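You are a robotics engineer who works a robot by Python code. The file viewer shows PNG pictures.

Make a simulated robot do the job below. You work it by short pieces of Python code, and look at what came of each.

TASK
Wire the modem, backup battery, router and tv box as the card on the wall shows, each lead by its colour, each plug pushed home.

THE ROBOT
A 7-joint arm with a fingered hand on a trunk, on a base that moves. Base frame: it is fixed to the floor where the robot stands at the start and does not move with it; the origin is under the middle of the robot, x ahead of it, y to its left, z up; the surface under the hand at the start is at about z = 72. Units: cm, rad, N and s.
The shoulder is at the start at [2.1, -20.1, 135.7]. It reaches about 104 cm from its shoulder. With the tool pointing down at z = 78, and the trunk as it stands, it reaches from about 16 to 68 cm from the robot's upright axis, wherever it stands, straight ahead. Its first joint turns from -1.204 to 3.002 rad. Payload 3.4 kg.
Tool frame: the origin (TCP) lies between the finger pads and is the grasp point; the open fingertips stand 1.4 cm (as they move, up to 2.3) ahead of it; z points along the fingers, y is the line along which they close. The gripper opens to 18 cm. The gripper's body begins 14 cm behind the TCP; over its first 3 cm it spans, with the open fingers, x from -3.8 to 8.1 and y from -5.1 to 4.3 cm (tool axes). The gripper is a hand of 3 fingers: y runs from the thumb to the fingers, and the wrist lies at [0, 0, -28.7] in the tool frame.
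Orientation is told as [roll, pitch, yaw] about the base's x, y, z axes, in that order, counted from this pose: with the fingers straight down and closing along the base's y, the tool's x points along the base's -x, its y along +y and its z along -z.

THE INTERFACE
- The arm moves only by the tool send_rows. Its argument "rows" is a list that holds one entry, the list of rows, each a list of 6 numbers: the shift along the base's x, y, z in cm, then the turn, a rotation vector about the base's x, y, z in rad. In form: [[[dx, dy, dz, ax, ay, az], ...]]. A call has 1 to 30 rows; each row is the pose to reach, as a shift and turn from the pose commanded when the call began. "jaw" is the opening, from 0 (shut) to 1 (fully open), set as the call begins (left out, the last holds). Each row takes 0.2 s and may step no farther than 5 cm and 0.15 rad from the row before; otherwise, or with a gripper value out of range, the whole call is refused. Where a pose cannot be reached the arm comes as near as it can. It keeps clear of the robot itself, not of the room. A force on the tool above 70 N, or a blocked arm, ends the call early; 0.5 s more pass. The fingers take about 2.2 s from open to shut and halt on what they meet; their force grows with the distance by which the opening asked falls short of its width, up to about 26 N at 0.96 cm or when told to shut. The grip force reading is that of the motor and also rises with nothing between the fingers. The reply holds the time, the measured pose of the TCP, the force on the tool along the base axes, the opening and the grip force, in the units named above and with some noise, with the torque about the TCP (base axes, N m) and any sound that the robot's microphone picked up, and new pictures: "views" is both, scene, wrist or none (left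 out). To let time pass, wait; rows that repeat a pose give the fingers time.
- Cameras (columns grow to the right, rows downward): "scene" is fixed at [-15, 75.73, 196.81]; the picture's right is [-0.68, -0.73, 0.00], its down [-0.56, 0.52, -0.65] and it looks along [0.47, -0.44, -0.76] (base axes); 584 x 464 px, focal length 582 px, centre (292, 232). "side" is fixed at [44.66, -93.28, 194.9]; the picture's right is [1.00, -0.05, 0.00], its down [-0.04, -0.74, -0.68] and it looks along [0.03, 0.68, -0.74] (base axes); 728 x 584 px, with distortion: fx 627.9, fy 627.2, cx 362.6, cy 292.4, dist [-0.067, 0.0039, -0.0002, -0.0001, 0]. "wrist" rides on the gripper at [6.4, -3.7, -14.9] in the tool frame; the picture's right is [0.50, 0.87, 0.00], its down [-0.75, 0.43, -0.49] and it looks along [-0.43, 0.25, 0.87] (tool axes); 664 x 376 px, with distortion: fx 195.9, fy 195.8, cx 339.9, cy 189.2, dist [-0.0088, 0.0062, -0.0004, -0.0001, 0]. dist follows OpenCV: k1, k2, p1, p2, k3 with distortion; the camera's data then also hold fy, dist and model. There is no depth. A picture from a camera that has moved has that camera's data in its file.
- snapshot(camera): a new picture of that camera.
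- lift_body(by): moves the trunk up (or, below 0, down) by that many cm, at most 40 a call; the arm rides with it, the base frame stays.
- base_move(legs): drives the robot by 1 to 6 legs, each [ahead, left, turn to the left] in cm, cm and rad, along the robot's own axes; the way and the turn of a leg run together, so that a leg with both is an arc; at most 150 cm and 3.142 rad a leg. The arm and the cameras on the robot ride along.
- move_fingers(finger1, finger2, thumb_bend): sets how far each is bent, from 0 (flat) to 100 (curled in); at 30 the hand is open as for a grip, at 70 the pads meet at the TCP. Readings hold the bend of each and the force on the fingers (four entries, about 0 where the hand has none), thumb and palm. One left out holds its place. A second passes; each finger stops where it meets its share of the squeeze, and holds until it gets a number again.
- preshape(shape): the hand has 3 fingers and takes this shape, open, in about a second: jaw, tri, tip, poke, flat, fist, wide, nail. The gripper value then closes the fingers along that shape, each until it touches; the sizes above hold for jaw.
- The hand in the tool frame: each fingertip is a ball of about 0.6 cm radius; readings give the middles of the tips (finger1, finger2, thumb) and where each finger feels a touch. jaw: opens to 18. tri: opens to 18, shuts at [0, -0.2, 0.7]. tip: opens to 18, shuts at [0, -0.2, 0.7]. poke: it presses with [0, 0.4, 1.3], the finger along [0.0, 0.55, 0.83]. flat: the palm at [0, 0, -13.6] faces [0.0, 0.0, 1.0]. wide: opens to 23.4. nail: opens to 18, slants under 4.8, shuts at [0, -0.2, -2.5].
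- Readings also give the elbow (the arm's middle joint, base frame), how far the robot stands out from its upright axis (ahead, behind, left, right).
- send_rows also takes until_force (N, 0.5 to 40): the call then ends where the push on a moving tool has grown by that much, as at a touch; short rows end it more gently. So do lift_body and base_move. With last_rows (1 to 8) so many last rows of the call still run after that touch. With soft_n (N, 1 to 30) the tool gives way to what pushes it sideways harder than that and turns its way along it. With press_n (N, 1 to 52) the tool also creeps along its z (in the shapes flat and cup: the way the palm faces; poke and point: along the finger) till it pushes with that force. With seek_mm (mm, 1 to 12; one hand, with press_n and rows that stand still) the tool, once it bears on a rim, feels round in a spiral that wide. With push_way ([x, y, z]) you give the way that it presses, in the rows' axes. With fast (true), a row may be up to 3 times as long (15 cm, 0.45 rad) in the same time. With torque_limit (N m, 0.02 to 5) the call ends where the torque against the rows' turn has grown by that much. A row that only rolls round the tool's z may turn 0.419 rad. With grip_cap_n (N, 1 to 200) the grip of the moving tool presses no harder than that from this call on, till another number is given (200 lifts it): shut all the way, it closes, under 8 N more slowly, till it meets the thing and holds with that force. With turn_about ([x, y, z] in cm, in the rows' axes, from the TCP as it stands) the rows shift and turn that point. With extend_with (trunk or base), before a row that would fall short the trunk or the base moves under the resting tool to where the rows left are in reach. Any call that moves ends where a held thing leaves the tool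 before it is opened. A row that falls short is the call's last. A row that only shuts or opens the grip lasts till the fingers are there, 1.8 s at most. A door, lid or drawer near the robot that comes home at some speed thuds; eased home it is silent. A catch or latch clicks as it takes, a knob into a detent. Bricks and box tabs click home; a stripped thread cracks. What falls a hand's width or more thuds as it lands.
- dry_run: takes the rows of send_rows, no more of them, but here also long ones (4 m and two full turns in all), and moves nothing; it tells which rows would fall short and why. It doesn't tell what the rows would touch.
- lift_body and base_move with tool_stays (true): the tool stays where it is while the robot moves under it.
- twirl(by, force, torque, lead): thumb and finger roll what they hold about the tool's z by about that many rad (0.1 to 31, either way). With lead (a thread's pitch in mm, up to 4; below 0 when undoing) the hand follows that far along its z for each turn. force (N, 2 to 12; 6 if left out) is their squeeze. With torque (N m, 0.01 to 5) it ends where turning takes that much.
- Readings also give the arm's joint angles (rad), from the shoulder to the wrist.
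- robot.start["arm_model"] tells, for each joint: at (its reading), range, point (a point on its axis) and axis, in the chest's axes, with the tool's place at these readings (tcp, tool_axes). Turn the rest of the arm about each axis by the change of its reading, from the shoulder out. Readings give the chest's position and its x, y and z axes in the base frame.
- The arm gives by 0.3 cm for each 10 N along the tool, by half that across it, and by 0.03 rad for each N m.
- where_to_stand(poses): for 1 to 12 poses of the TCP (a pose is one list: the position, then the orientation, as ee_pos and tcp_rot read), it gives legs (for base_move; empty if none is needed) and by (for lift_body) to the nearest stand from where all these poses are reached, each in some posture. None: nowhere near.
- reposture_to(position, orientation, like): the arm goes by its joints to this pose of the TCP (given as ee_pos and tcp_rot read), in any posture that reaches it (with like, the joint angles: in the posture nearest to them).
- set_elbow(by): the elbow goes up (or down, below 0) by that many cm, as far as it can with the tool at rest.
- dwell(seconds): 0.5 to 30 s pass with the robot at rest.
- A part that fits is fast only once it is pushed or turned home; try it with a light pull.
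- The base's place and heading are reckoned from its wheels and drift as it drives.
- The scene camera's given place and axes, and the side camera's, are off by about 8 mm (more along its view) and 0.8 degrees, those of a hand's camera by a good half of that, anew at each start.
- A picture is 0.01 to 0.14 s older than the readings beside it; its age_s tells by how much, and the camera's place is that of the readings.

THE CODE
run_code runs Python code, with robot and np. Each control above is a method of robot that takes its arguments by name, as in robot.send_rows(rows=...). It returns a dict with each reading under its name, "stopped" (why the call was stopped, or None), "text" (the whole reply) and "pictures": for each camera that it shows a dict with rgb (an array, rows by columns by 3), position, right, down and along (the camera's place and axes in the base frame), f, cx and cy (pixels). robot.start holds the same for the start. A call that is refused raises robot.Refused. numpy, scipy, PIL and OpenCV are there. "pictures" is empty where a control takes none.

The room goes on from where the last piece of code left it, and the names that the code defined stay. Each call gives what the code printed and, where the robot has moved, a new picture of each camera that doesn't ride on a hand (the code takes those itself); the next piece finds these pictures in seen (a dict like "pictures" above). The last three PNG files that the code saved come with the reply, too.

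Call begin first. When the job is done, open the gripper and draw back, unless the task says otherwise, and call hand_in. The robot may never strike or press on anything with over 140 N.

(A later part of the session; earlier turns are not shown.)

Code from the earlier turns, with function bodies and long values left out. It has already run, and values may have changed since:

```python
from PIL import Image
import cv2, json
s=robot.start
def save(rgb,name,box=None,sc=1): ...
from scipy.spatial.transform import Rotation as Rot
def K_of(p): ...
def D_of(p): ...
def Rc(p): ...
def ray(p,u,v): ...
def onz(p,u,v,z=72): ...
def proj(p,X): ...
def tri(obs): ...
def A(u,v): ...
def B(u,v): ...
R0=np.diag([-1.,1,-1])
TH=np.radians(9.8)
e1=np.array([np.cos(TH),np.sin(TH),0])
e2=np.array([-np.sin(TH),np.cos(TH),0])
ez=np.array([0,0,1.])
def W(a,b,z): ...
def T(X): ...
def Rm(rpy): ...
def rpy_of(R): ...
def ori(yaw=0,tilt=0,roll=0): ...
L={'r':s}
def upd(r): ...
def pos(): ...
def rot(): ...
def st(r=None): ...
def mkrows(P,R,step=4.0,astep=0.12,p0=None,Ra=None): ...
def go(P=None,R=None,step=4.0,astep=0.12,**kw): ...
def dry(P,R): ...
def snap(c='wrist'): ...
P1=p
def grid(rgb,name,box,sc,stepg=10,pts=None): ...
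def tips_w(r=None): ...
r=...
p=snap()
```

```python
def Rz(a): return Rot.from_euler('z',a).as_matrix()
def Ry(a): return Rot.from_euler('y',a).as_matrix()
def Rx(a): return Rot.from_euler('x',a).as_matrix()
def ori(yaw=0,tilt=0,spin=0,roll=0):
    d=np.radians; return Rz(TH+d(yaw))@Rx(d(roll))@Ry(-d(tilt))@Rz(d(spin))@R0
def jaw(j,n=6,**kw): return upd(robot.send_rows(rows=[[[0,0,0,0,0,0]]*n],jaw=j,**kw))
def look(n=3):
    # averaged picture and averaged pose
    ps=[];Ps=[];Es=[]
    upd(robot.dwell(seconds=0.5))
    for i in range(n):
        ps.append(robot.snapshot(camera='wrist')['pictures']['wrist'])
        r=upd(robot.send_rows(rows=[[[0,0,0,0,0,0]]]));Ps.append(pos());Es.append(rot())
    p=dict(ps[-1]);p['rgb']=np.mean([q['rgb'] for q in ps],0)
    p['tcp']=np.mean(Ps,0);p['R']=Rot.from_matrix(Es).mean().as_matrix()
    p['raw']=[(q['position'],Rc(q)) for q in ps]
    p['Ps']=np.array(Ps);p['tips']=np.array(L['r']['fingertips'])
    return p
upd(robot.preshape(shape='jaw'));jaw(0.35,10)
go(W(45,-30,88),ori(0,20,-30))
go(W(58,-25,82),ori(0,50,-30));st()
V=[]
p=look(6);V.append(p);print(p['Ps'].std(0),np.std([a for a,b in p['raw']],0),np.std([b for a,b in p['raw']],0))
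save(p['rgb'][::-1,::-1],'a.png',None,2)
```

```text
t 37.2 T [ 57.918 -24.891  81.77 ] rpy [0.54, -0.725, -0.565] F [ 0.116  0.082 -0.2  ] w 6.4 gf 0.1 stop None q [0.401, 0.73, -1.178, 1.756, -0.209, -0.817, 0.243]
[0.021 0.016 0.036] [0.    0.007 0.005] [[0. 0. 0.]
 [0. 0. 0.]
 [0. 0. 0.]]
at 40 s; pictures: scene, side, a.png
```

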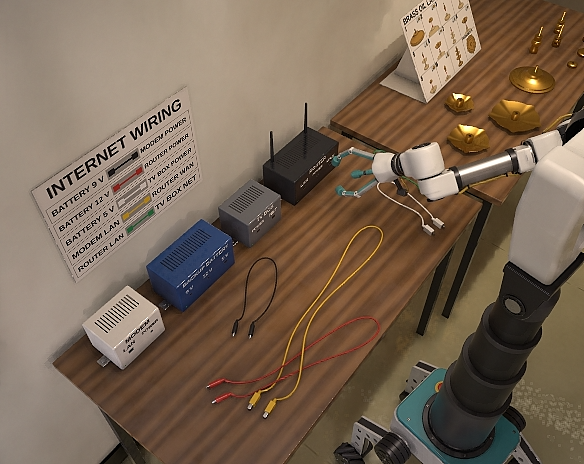

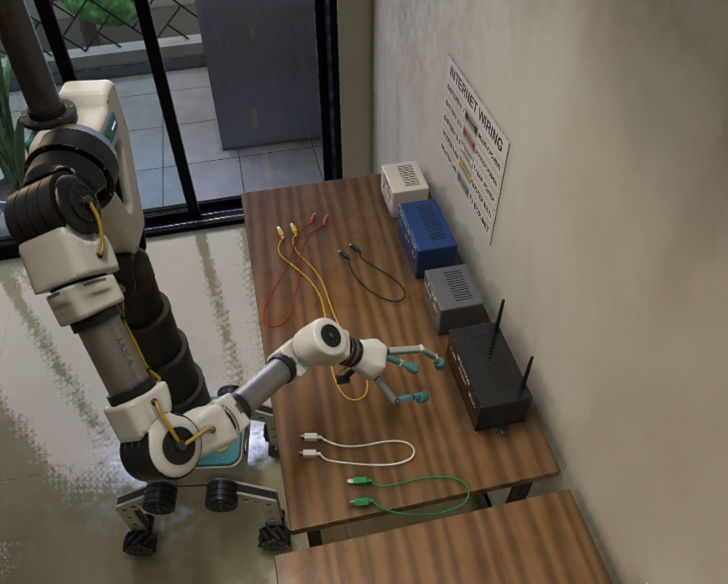

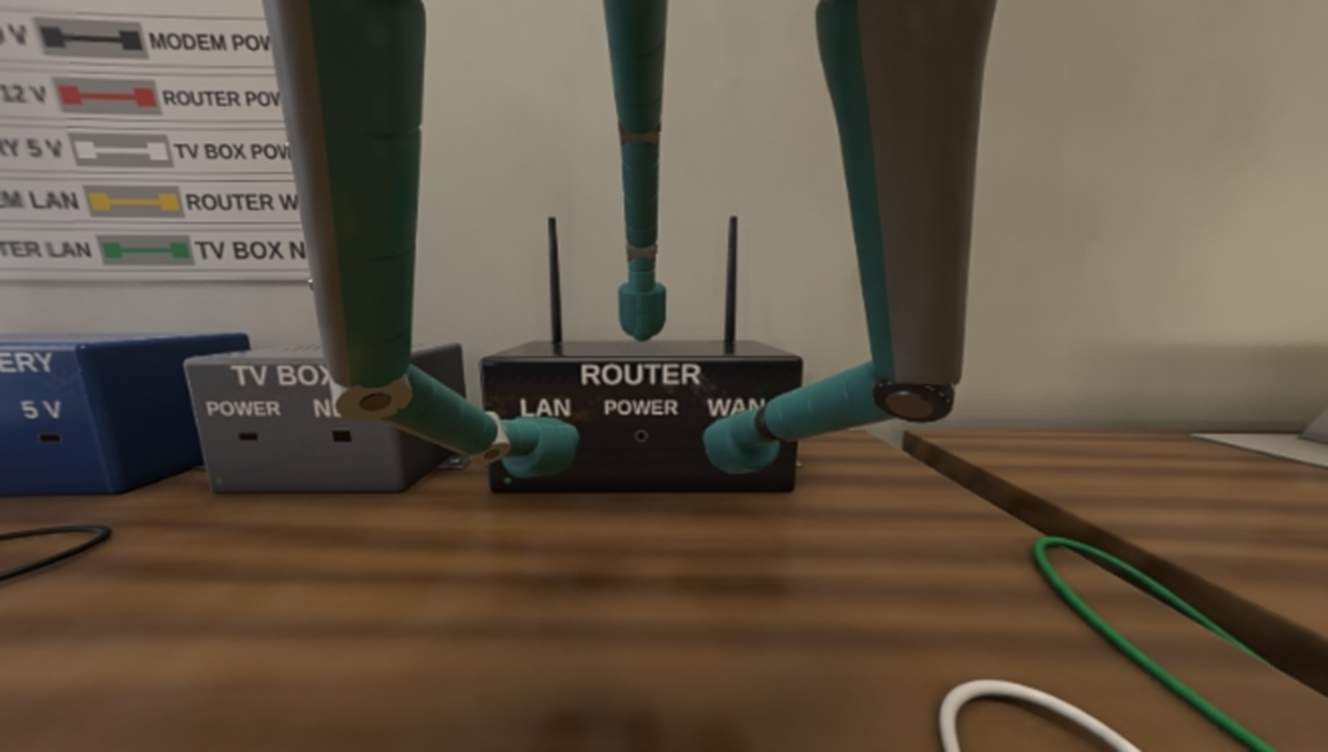

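```python
jaw(0.6,8)
views=[((61,-25.3,79),(0,50,-30)),((60,-31,80),(20,40,-30)),((60,-19,80),(-20,40,-30)),((58,-20,80),(0,25,-60)),((57,-10,79),(0,20,-90)),((60,-1.5,79),(0,50,-30)),((59,2,80),(-15,30,0)),((58,-8,84),(20,35,-30))]
for X,o in views:
    go(W(*X),ori(*o));st();V.append(look(2))
def mont(ims,name,cols=2):
    w=max(i.width for i in ims);h=max(i.height for i in ims);rows=(len(ims)+cols-1)//cols
    M=Image.new('RGB',(w*cols,h*rows))
    for k,i in enumerate(ims): M.paste(i,(k%cols*w,k//cols*h))
    M.save(name)
def im_of(p,flip=True): 
    a=np.clip(p['rgb'],0,255).astype(np.uint8); return Image.fromarray(a[::-1,::-1].copy() if flip else a)
mont([im_of(p) for p in V[1:]],'a.png')
save(V[1]['rgb'][::-1,::-1],'b.png',(210,130,430,250),6)
save(V[6]['rgb'][::-1,::-1],'c.png',(130,130,400,250),5)
```

```text
t 42.8 T [ 61.229 -25.23   79.17 ] rpy [0.531, -0.724, -0.558] F [ 0.537 -1.006  0.5  ] w 10.64 gf 0.1 stop None q [0.44, 0.656, -1.178, 1.6, -0.199, -0.74, 0.225]
t 45.3 T [ 59.769 -31.158  79.89 ] rpy [0.4, -0.59, -0.128] F [-0.133 -0.18  -0.2  ] w 10.68 gf 0.1 stop None q [0.801, 0.908, -1.515, 1.653, 0.485, -0.466, -0.297]
t 48.2 T [ 60.141 -18.781  80.03 ] rpy [0.398, -0.594, -0.826] F [-0.479 -0.425  0.1  ] w 10.68 gf 0.1 stop None q [0.585, 0.442, -1.307, 1.628, -0.028, -1.292, 0.431]
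t 50.8 T [ 57.813 -20.215  80.17 ] rpy [0.385, -0.209, -0.915] F [ 0.013 -0.51  -0.9  ] w 10.68 gf 0.0 stop None q [0.581, 0.539, -1.121, 1.737, 0.41, -1.257, 0.374]
t 53.4 T [ 57.253 -10.001  78.85 ] rpy [0.344, -0.002, -1.401] F [-0.099  0.017  0.2  ] w 10.68 gf 0.0 stop None q [0.527, 0.258, -1.042, 1.609, 0.318, -1.436, 0.846]
t 57.1 T [59.721 -1.355 79.05 ] rpy [0.533, -0.727, -0.56] F [ 0.211 -0.544  0.   ] w 10.68 gf 0.1 stop None q [0.614, 0.276, -1.557, 1.496, -0.281, -1.101, 0.494]
t 59.7 T [59.058  1.916 80.11 ] rpy [0.003, -0.525, -0.087] F [-0.163  0.231 -0.9  ] w 10.68 gf 0.0 stop None q [0.808, 0.091, -1.573, 1.45, 0.283, -1.412, 0.017]
t 63.2 T [57.727 -8.55  83.93 ] rpy [0.339, -0.518, -0.101] F [-0.809 -0.571 -0.4  ] w 10.68 gf 0.0 stop None q [0.773, 0.56, -1.463, 1.843, 0.342, -1.037, -0.103]
at 65 s; pictures: scene, side, a.png, b.png, c.png
```

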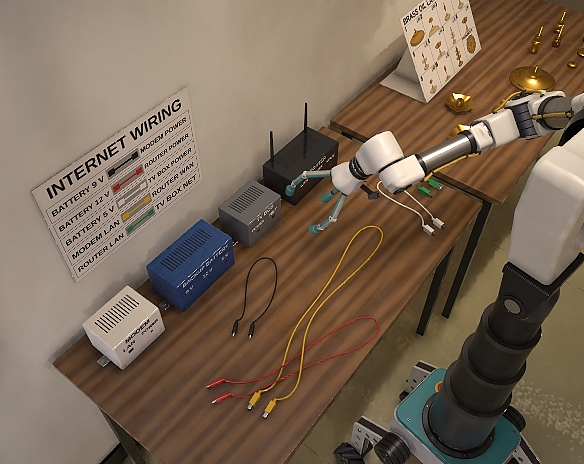

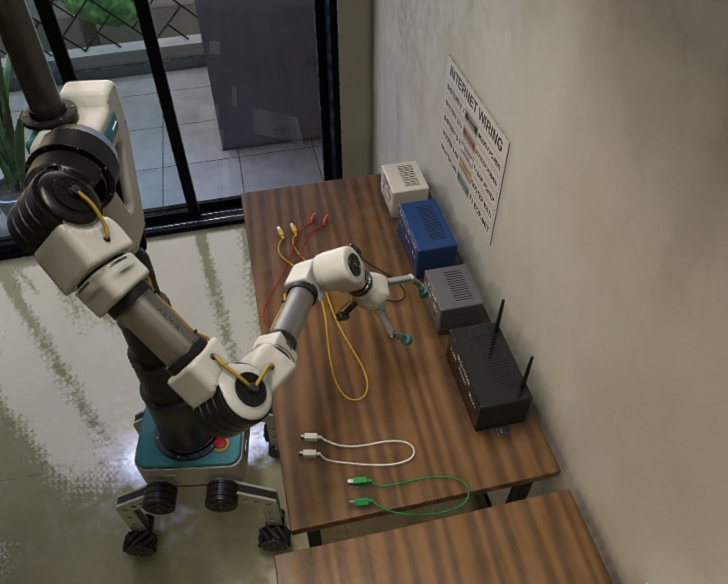

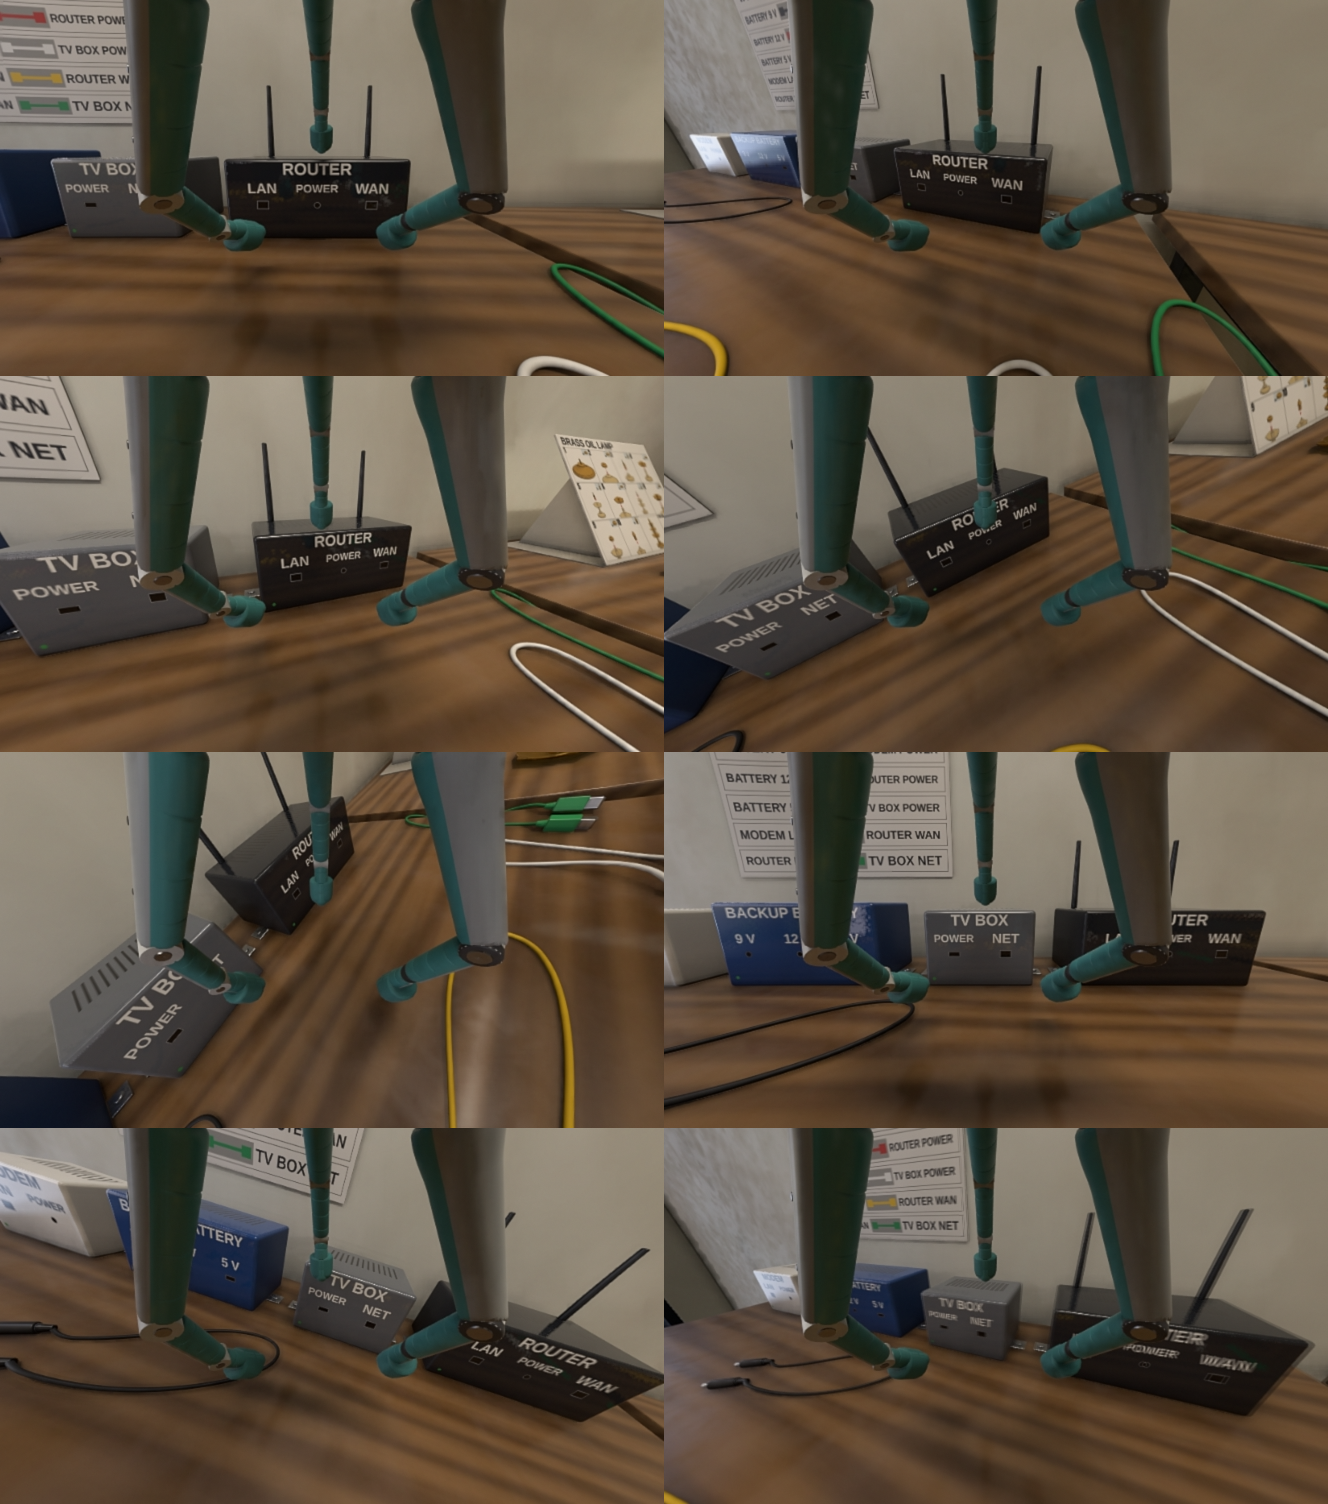

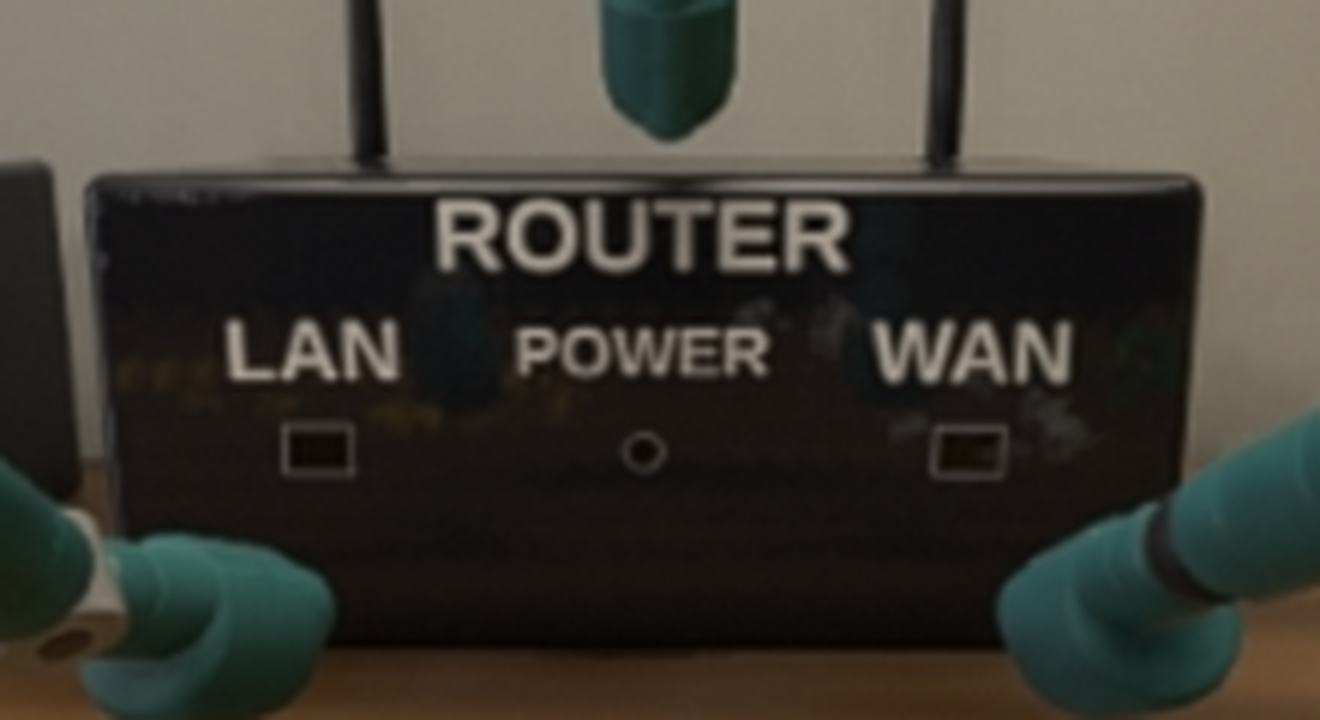

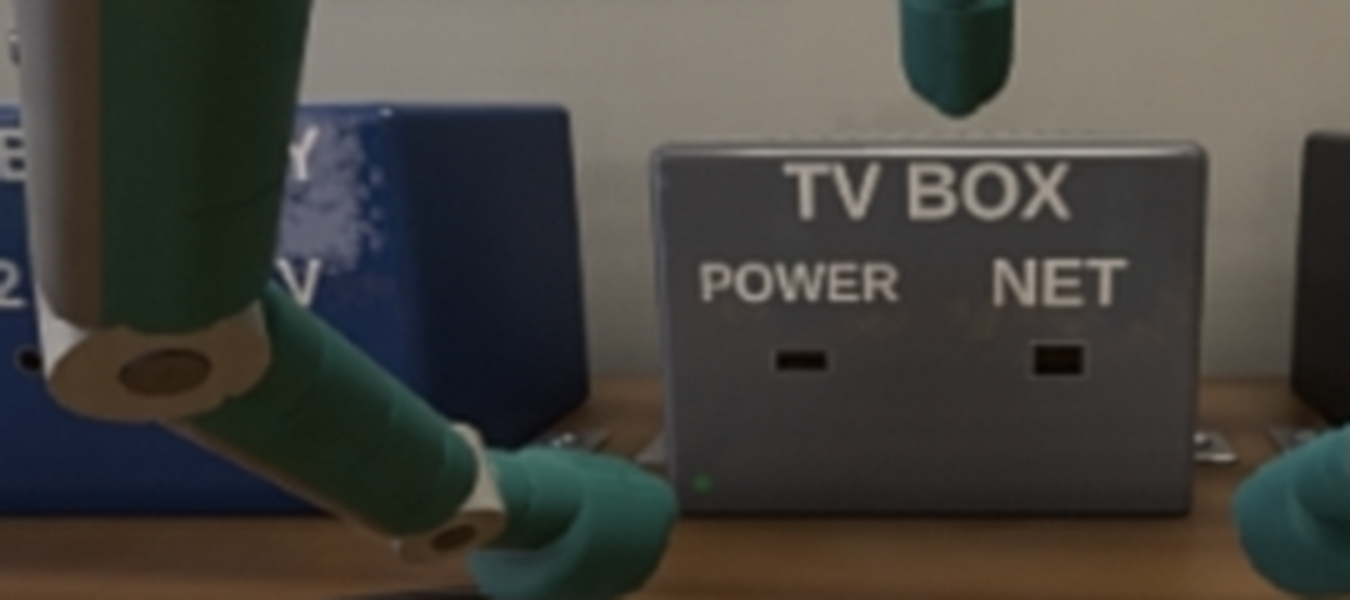

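```python
from scipy.optimize import least_squares
# nominal hand-eye from data
Cs=[];Ms=[]
for p in V[:8]+[P1]:
    Cs.append((np.array(p['position'])-p['tcp'])@p['R']);Ms.append(p['R'].T@Rc(p))
C0=np.mean(Cs,0);M0=Rot.from_matrix(Ms).mean().as_matrix();print(C0,np.std(Cs,0),M0)
CAL=np.zeros(6)
def cal(p,c=None):
    c=CAL if c is None else c
    q=dict(p);R=Rot.from_matrix(Rc(p)).as_matrix();q['position']=np.array(p['position'])+R@c[:3];R=R@Rot.from_rotvec(c[3:6]).as_matrix()
    q['right'],q['down'],q['along']=R.T;return q
def rect(p,O,U,Vv,w,h,res=0.04,interp=cv2.INTER_CUBIC):
    xs=(np.arange(int(round(w/res)))-(int(round(w/res))-1)/2)*res;ys=(np.arange(int(round(h/res)))-(int(round(h/res))-1)/2)*res
    G=O+xs[None,:,None]*U+ys[:,None,None]*Vv
    uv=proj(p,G.reshape(-1,3)).reshape(len(ys),len(xs),2).astype(np.float32)
    return cv2.remap(np.asarray(p['rgb'],np.float32),uv[...,0],uv[...,1],interp)
def ona(p,u,v,a):
    o,d=ray(p,u,v);return o+d*(a-o@e1)/(d@e1)
def unflip(u,v): return 663-u,375-v
def fpx(x,y,box,sc): return unflip(box[0]+x/sc-.5,box[1]+y/sc-.5)
feats=[]
for xy in [(312,350),(642,352),(972,352),(530,235),(750,235),(318,450),(644,452),(969,452)]:
    feats.append((1,ona(V[1],*fpx(*xy,(210,130),6),67.4)))
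for xy in [(800,283),(1058,283),(830,192),(990,192),(802,360),(1058,360),(702,483)]:
    feats.append((6,ona(V[6],*fpx(*xy,(130,130),5),67.4)))
def match(pr,Xr,p,X,w=3.0,h=1.8,srch=1.2,res=0.04,U=None,Vv=None):
    U=-e2 if U is None else U;Vv=-ez if Vv is None else Vv
    t=rect(pr,Xr,U,Vv,w,h,res).mean(2);I=rect(p,X,U,Vv,w+2*srch,h+2*srch,res).mean(2)
    m=cv2.matchTemplate(I,t,cv2.TM_CCOEFF_NORMED);j,i=np.unravel_index(m.argmax(),m.shape)
    return X+U*(i-(m.shape[1]-1)/2)*res+Vv*(j-(m.shape[0]-1)/2)*res,m.max()
Xs=np.array([f[1] for f in feats])
for it in range(2):
    obs=[]
    for k,(ri,_) in enumerate(feats):
        for vi,p in enumerate(V[:8]):
            q=cal(p);uv=proj(q,Xs[k])[0]
            if not(10<uv[0]<654 and 10<uv[1]<366): continue
            X,sc_=match(cal(V[ri]),Xs[k],q,Xs[k],srch=1.2 if it==0 else .4)
            if sc_>0.85: obs.append((k,vi,proj(q,X)[0]))
    def resid(x):
        qs=[cal(p,x[:6]) for p in V[:8]];X=x[6:].reshape(-1,3)
        return np.r_[np.concatenate([proj(qs[vi],X[k])[0]-uv for k,vi,uv in obs]),x[:3]*.3,x[3:6]*20]
    o=least_squares(resid,np.r_[CAL,Xs.ravel()],loss='soft_l1',f_scale=.3)
    CAL=o.x[:6];Xs=o.x[6:].reshape(-1,3);rr=o.fun[:-6].reshape(-1,2)
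    print(len(obs),CAL,np.sqrt((rr**2).mean()))
print(np.sqrt(np.diag(np.linalg.inv(o.jac.T@o.jac)))[:6]*.3)
print(T(Xs))
for vi in range(8): print(vi,sum(a[1]==vi for a in obs),rr[[a[1]==vi for a in obs]].mean(0),rr[[a[1]==vi for a in obs]].std(0))
```

```text
[  6.386  -3.659 -14.932] [0.129 0.134 0.077] [[ 0.5   -0.754 -0.427]
 [ 0.866  0.436  0.245]
 [ 0.001 -0.492  0.871]]
83 [-0.278  0.174 -0.599  0.002 -0.003  0.006] 0.45339395376059566
83 [-0.261  0.158 -0.583  0.002 -0.004  0.006] 0.46092244227781126
[0.043 0.063 0.031 0.002 0.001 0.001]
[[ 67.232 -18.311  78.794]
 [ 67.141 -24.798  78.789]
 [ 67.074 -31.239  78.814]
 [ 67.173 -22.641  81.11 ]
 [ 67.142 -26.878  81.107]
 [ 67.152 -18.306  76.769]
 [ 67.094 -24.808  76.835]
 [ 67.034 -31.285  76.777]
 [ 67.376   2.49   78.783]
 [ 67.346  -3.893  78.789]
 [ 67.384   1.643  81.091]
 [ 67.424  -2.202  81.043]
 [ 67.339   2.494  76.81 ]
 [ 67.334  -3.93   76.796]
 [ 83.275   9.736  67.035]]
0 11 [ 0.715 -0.298] [0.559 0.137]
1 12 [-0.178  0.486] [0.134 0.116]
2 7 [ 0.042 -0.933] [0.194 0.213]
3 12 [0.209 0.343] [0.196 0.131]
4 11 [-0.675 -0.052] [0.276 0.105]
5 6 [ 0.459 -0.194] [0.3   0.206]
6 10 [-0.109  0.026] [0.445 0.094]
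7 14 [-0.098 -0.058] [0.311 0.099]
at 65 s; pictures: none, as the robot has not moved
```

```python
for p in V:
    print((np.array(p['position'])-p['tcp'])@p['R'], Rot.from_matrix(M0.T@p['R'].T@Rc(p)).as_rotvec(), np.array(p['raw'][-1][0])-p['raw'][0][0], p['Ps'][-1]-p['Ps'][0])
for i in range(6):
    q=robot.snapshot(camera='wrist')['pictures']['wrist'];r=upd(robot.dwell(seconds=0.5));print(q['position'],q['along'],r['ee_pos'],r['tcp_rot'],r['elbow'],r['robot x, y, heading'],r['chest position'])
print(r['text'])
```

```text
[  6.268  -3.573 -14.797] [ 0.001 -0.001  0.   ] [ 0.   -0.02  0.  ] [ 0.04  0.03 -0.07]
[  6.526  -3.742 -14.957] [ 0.001  0.001 -0.001] [ 0.    0.   -0.01] [-0.01  0.    0.  ]
[  6.306  -3.458 -14.99 ] [ 0.001  0.    -0.001] [0.02 0.   0.  ] [0.   0.01 0.  ]
[  6.397  -3.892 -15.002] [-0.001 -0.002 -0.001] [0.01 0.01 0.  ] [0.   0.01 0.  ]
[  6.596  -3.621 -14.969] [-0.001 -0.    -0.001] [ 0.    0.01 -0.01] [0. 0. 0.]
[  6.39   -3.858 -15.   ] [-0.002  0.     0.003] [ 0.   -0.01  0.01] [0.01 0.   0.  ]
[  6.165  -3.608 -14.792] [0.001 0.002 0.001] [0.01 0.   0.01] [ 0.01 -0.01  0.  ]
[  6.5    -3.594 -14.962] [-0.    -0.     0.001] [ 0.01  0.01 -0.02] [ 0.05 -0.07  0.02]
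[  6.504  -3.655 -14.749] [-0.001 -0.001  0.001] [-0.09  0.46 -0.11] [-0.01  0.01  0.02]
[45.57 -5.08 91.78] [ 0.786  0.443 -0.432] [58.28, 2.03, 83.95] [0.336, -0.518, -0.098] [26.1, -37.52, 110.92] [0.04, 0.1, 0.002] [0.43, -0.41, 135.67]
[45.57 -5.07 91.78] [ 0.786  0.443 -0.432] [58.28, 2.02, 83.95] [0.336, -0.518, -0.098] [26.1, -37.52, 110.92] [0.04, 0.1, 0.002] [0.43, -0.4, 135.67]
[45.57 -5.08 91.78] [ 0.786  0.443 -0.432] [58.28, 2.01, 83.95] [0.336, -0.518, -0.098] [26.1, -37.52, 110.92] [0.04, 0.1, 0.002] [0.43, -0.4, 135.67]
[45.57 -5.09 91.78] [ 0.786  0.443 -0.432] [58.28, 2.0, 83.94] [0.336, -0.518, -0.098] [26.1, -37.52, 110.92] [0.04, 0.1, 0.002] [0.43, -0.41, 135.67]
[45.57 -5.1  91.78] [ 0.786  0.443 -0.432] [58.28, 2.01, 83.94] [0.336, -0.518, -0.098] [26.1, -37.52, 110.92] [0.04, 0.1, 0.002] [0.43, -0.41, 135.67]
[45.57 -5.09 91.78] [ 0.786  0.443 -0.432] [58.28, 2.01, 83.95] [0.336, -0.518, -0.098] [26.1, -37.52, 110.92] [0.04, 0.1, 0.002] [0.43, -0.41, 135.67]
time_s: 68.2
ee_pos: [58.28, 2.01, 83.95]
tcp_rot: [0.336, -0.518, -0.098]
force: [-0.7, 0.3, 0.0]
mean force: [0.12, 0.02, 0.2]
wrist_torque: [-0.01, 0.03, 0.0]
gripper_width: 10.68
gripper_force: 0.2
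shape: jaw
bend: [46.0, 46.0, 46.0]
finger forces: [0.0, 0.0, 0.0, 0.0, 0.0, 0.0]
fingertips: [[5.19, 3.06, 0.69], [-5.21, 2.98, 0.65], [-0.07, -5.97, 0.74]]
joint angles: [0.771, 0.552, -1.463, 1.838, 0.34, -1.042, -0.101]
elbow: [26.1, -37.52, 110.92]
trunk travel left (down, up): [-46.3, 8.0]
robot x, y, heading: [0.04, 0.1, 0.002]
stands out: [63.9, 25.6, 23.9, 44.7]
chest position: [0.43, -0.41, 135.67]
chest axes: [[1.0, 0.0, -0.0059], [0.0, 1.0, 0.0033], [0.0059, -0.0033, 1.0]]
at 68 s; pictures: scene, side
```

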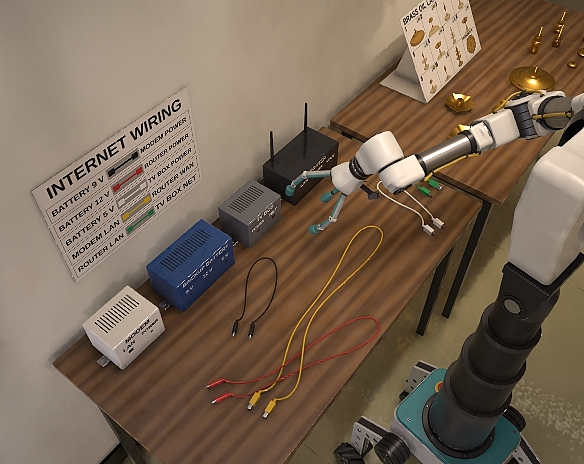

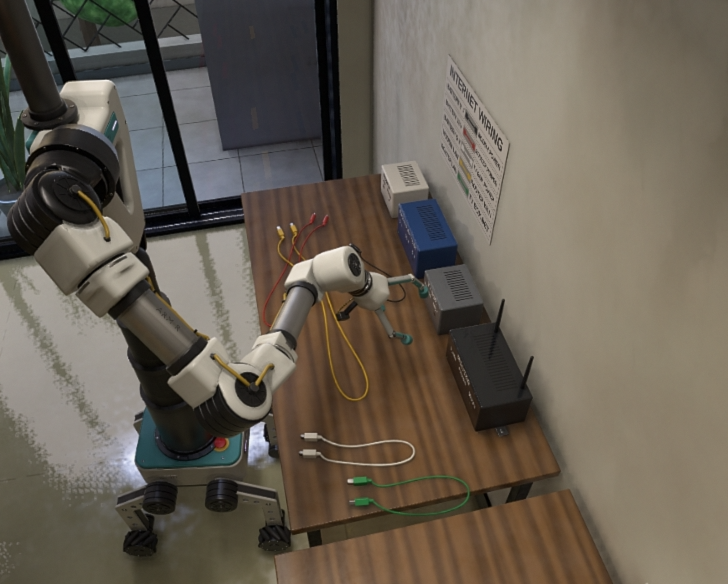

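```python
def fromtcp(p,wp=1.,wr=1.):
    q=dict(p);q['position']=np.array(p['position'])*(1-wp)+wp*(p['tcp']+p['R']@C0)
    R=Rc(p);dv=Rot.from_matrix(R.T@p['R']@M0).as_rotvec();R=R@Rot.from_rotvec(dv*wr).as_matrix();q['right'],q['down'],q['along']=R.T;return q
obs2=[a for a in obs if a[0]<14]
for wp,wr in [(0,0),(1,1),(1,0),(.5,.5),(-.5,-.5)]:
  for usef in (0,1):
    VV=[fromtcp(p,wp,wr) for p in V[:8]]
    def resid(x):
        qs=[cal(p,x[:6]) for p in VV];X=x[7:].reshape(-1,3)
        for q in qs: q['f']=q['f']*(1+x[6]*usef);q['fy']=q['fy']*(1+x[6]*usef)
        return np.r_[np.concatenate([proj(qs[vi],X[k])[0]-uv for k,vi,uv in obs2]),x[:3]*.3,x[3:6]*20,x[6]]
    o=least_squares(resid,np.r_[CAL,0,Xs[:14].ravel()],loss='soft_l1',f_scale=.3)
    rr=o.fun[:-7].reshape(-1,2);print(wp,wr,o.x[:7],np.sqrt((rr**2).mean()),T(o.x[7:].reshape(-1,3))[[5,6,7,12,13]].ravel())
```

```text
0 0 [-0.261  0.158 -0.583  0.002 -0.004  0.006  0.   ] 0.4637244282215804 [ 67.152 -18.306  76.769  67.094 -24.808  76.835  67.034 -31.285  76.777  67.339   2.494  76.81   67.334  -3.93   76.796]
0 0 [-0.293  0.167 -0.443  0.002 -0.003  0.006 -0.007] 0.4481335679003378 [ 67.119 -18.315  76.785  67.07  -24.824  76.841  67.022 -31.306  76.771  67.324   2.482  76.818  67.301  -3.945  76.811]
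1 1 [-0.28  -0.318 -0.179 -0.004  0.004  0.002 -0.   ] 0.4464106525329837 [ 67.478 -18.16   76.357  67.463 -24.648  76.41   67.462 -31.15   76.428  67.573   2.675  76.338  67.433  -3.829  76.39 ]
1 1 [-0.286 -0.318 -0.144 -0.004  0.004  0.002 -0.002] 0.4472221082158362 [ 67.47  -18.162  76.36   67.457 -24.651  76.411  67.459 -31.155  76.426  67.573   2.674  76.337  67.421  -3.83   76.394]
1 0 [-0.391 -0.297 -0.23  -0.005  0.004  0.003 -0.   ] 0.3873865676659294 [ 67.449 -18.261  76.41   67.441 -24.76   76.452  67.467 -31.24   76.415  67.548   2.581  76.375  67.491  -3.893  76.392]
1 0 [-0.381 -0.308 -0.331 -0.005  0.004  0.002  0.005] 0.3883773671054039 [ 67.468 -18.25   76.399  67.465 -24.745  76.444  67.492 -31.228  76.411  67.561   2.603  76.363  67.516  -3.881  76.375]
0.5 0.5 [-0.257 -0.067 -0.382 -0.001  0.     0.003 -0.   ] 0.15836574440608842 [ 67.324 -18.215  76.583  67.292 -24.708  76.633  67.277 -31.209  76.606  67.464   2.595  76.574  67.411  -3.872  76.585]
0.5 0.5 [-0.276 -0.067 -0.289 -0.001  0.     0.004 -0.005] 0.1480983225971367 [ 67.306 -18.227  76.59   67.273 -24.725  76.637  67.258 -31.227  76.607  67.446   2.577  76.582  67.381  -3.887  76.598]
-0.5 -0.5 [-0.265  0.407 -0.772  0.007 -0.007  0.009  0.   ] 0.8865969656589809 [ 67.001 -18.403  76.924  66.897 -24.892  77.014  66.785 -31.342  76.935  67.21    2.399  77.038  67.278  -3.983  76.964]
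-0.5 -0.5 [-0.316  0.42  -0.55   0.007 -0.005  0.009 -0.012] 0.8760862554068272 [ 66.939 -18.409  76.956  66.857 -24.909  77.027  66.774 -31.37   76.924  67.199   2.397  77.042  67.227  -3.996  76.982]
at 68 s; pictures: none, as the robot has not moved
```

```python
def resid(x):
    qs=[cal(fromtcp(p,x[6],x[7]),x[:6]) for p in V[:8]];X=x[8:].reshape(-1,3)
    return np.r_[np.concatenate([proj(qs[vi],X[k])[0]-uv for k,vi,uv in obs2]),x[:3]*.3,x[3:6]*20]
o=least_squares(resid,np.r_[CAL,.5,.5,Xs[:14].ravel()],loss='soft_l1',f_scale=.3)
rr=o.fun[:-6].reshape(-1,2);print(o.x[:8],np.sqrt((rr**2).mean()));CAL=o.x[:6];WP,WR=o.x[6:8];Xs=o.x[8:].reshape(-1,3);print(T(Xs))
def look(n=2):
    prev=None
    for i in range(8):
        upd(robot.dwell(seconds=0.5));q=robot.snapshot(camera='wrist')['pictures']['wrist']
        if prev is not None and np.linalg.norm(q['position']-prev['position'])<0.03: break
        prev=q
    ims=[q['rgb']]+[robot.snapshot(camera='wrist')['pictures']['wrist']['rgb'] for i in range(n-1)]
    p=dict(q);p['rgb']=np.mean(ims,0);p['tcp']=pos();p['R']=rot();p['tips']=np.array(L['r']['fingertips']);p['raw']=(q['position'],Rc(q))
    p=fromtcp(p,WP,WR)
    p['Rt']=Rot.from_matrix(Rc(p)).as_matrix()@M0.T;p['Pt']=p['position']-p['Rt']@C0   # best tool pose
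    return cal(p)
go(W(48,-25,88),ori(0,10,-30))
go(W(36,-37,77.5),ori(0,0,-30));st()
G=[look()]
go(W(27,-31,77),ori(0,10,-30));st()
G.append(look())
def top(p,a,b,w=12,h=12,z=73,res=0.015):
    return rect(p,W(a,b,z),-e2,-e1,w,h,res)
def pil(a): return Image.fromarray(np.clip(a,0,255).astype(np.uint8))
mont([im_of(p) for p in G],'a.png')
mont([pil(top(G[0],39,-43,10,10)),pil(top(G[1],31,-30,10,10))],'b.png')
```

```text
[-0.273 -0.076 -0.379 -0.001  0.     0.004  0.527  0.363] 0.15333538701452498
[[ 67.378 -18.224  78.598]
 [ 67.344 -24.701  78.594]
 [ 67.322 -31.167  78.619]
 [ 67.352 -22.545  80.909]
 [ 67.348 -26.785  80.917]
 [ 67.326 -18.229  76.579]
 [ 67.296 -24.723  76.628]
 [ 67.283 -31.218  76.6  ]
 [ 67.503   2.583  78.537]
 [ 67.476  -3.858  78.545]
 [ 67.491   1.736  80.864]
 [ 67.494  -2.15   80.832]
 [ 67.467   2.583  76.568]
 [ 67.422  -3.883  76.575]]
t 71.4 T [ 36.234 -37.099  77.79 ] rpy [0.0, -0.006, -0.354] F [-0.309  0.561 -1.1  ] w 10.68 gf 0.0 stop None q [0.712, 1.079, -1.384, 2.011, 0.934, -1.236, -0.209]
t 73.6 T [ 26.853 -30.952  77.12 ] rpy [0.085, -0.148, -0.361] F [ 0.639 -0.415  0.1  ] w 10.68 gf 0.0 stop None q [0.436, 1.196, -1.461, 2.29, 0.41, -1.121, 0.134]
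at 75 s; pictures: scene, side, a.png, b.png
```

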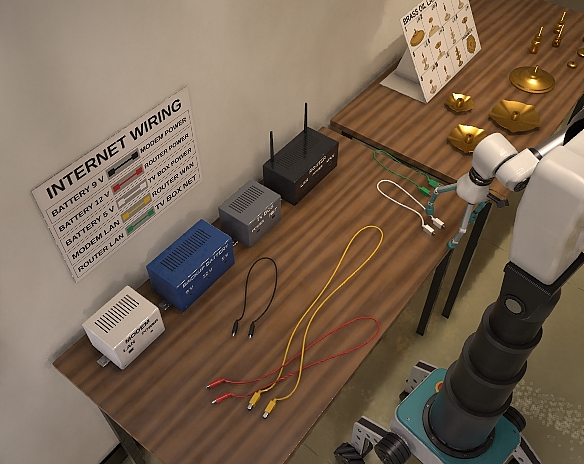

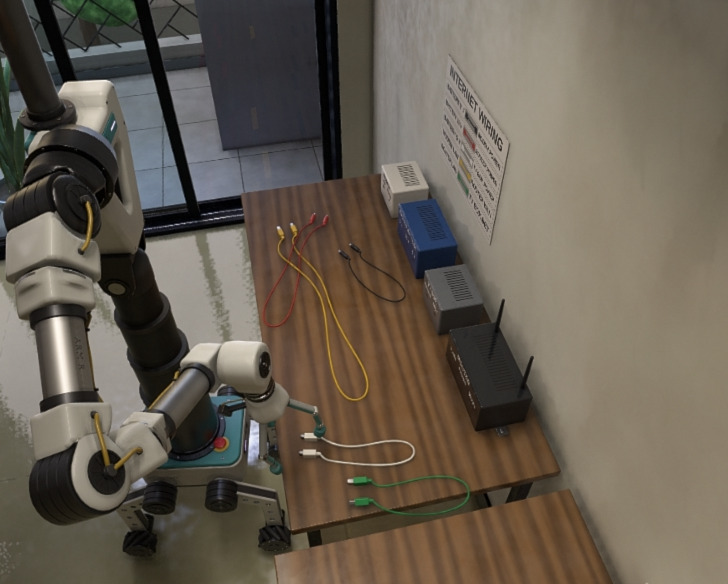

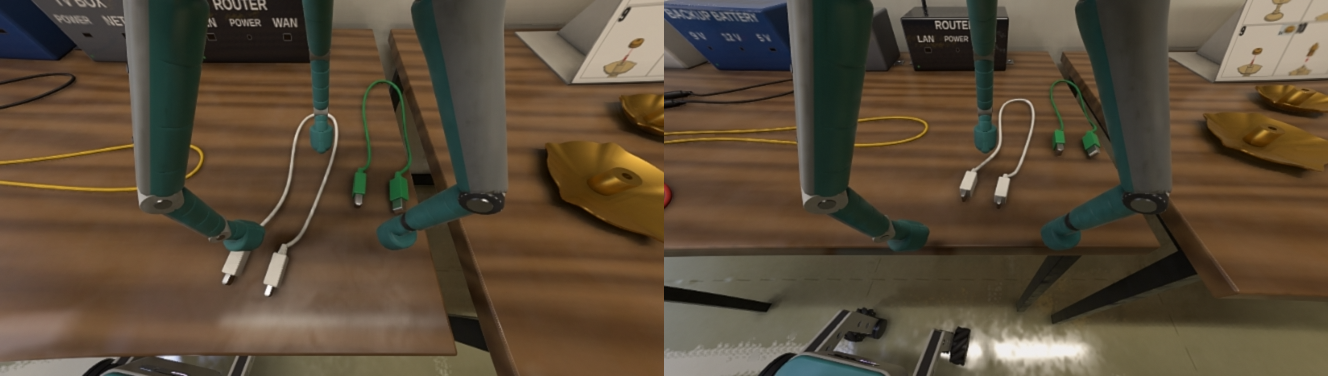

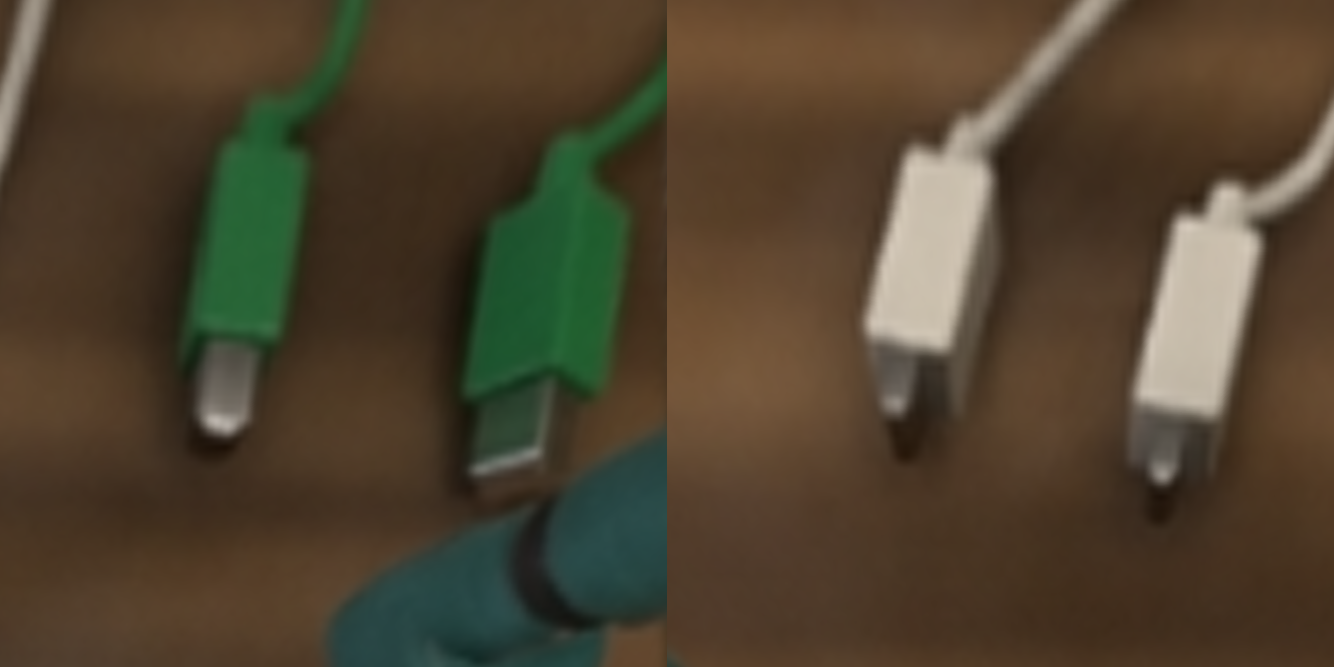

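```python
go(W(33,-30,82),ori(0,0,-30))
go(W(33,-31,77),ori(60,10,-30));st()
G.append(look())
go(W(40,-41,78),ori(60,10,-30));st()
G.append(look())
go(W(39,-38,78),ori(-30,0,-30));st()
go(W(39,-38,78),ori(-80,15,-30));st()
G.append(look())
def crop(p,X,rad=30,sc=10,pts=None,stepg=10):
    u,v=np.round(proj(p,X)[0]).astype(int)
    return grid(np.clip(p['rgb'],0,255),None,(u-rad,v-rad,u+rad,v+rad),sc,stepg,pts)
mont([crop(p,W(30.5,-30,73),40,8) for p in [G[1],G[2],G[3],G[4]]],'a.png')
mont([crop(p,W(39,-43,73),40,8) for p in [G[0],G[2],G[3],G[4]]],'b.png')
```

```text
t 78.0 T [ 32.93  -30.906  77.01 ] rpy [0.087, -0.145, 0.686] F [ 0.163 -0.231 -0.5  ] w 10.68 gf 0.0 stop None q [0.712, 1.15, -1.525, 2.138, 0.85, -1.004, -1.131]
t 80.4 T [ 40.09  -40.982  78.2  ] rpy [0.091, -0.155, 0.691] F [ 0.459 -0.282 -0.3  ] w 10.68 gf 0.1 stop None q [0.855, 1.154, -1.482, 1.869, 1.18, -0.965, -1.499]
t 84.8 T [ 38.934 -37.92   77.83 ] rpy [-0.004, 0.003, -0.878] F [-0.561 -0.309  0.5  ] w 10.68 gf 0.1 stop None q [0.738, 1.035, -1.347, 1.929, 0.991, -1.26, 0.248]
t 86.8 T [ 38.973 -37.927  77.97 ] rpy [0.134, -0.224, -1.763] F [-0.333 -0.754 -0.2  ] w 10.68 gf 0.1 stop None q [0.616, 0.925, -1.293, 1.979, 0.651, -1.508, 1.269]
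at 88 s; pictures: scene, side, a.png, b.png
```

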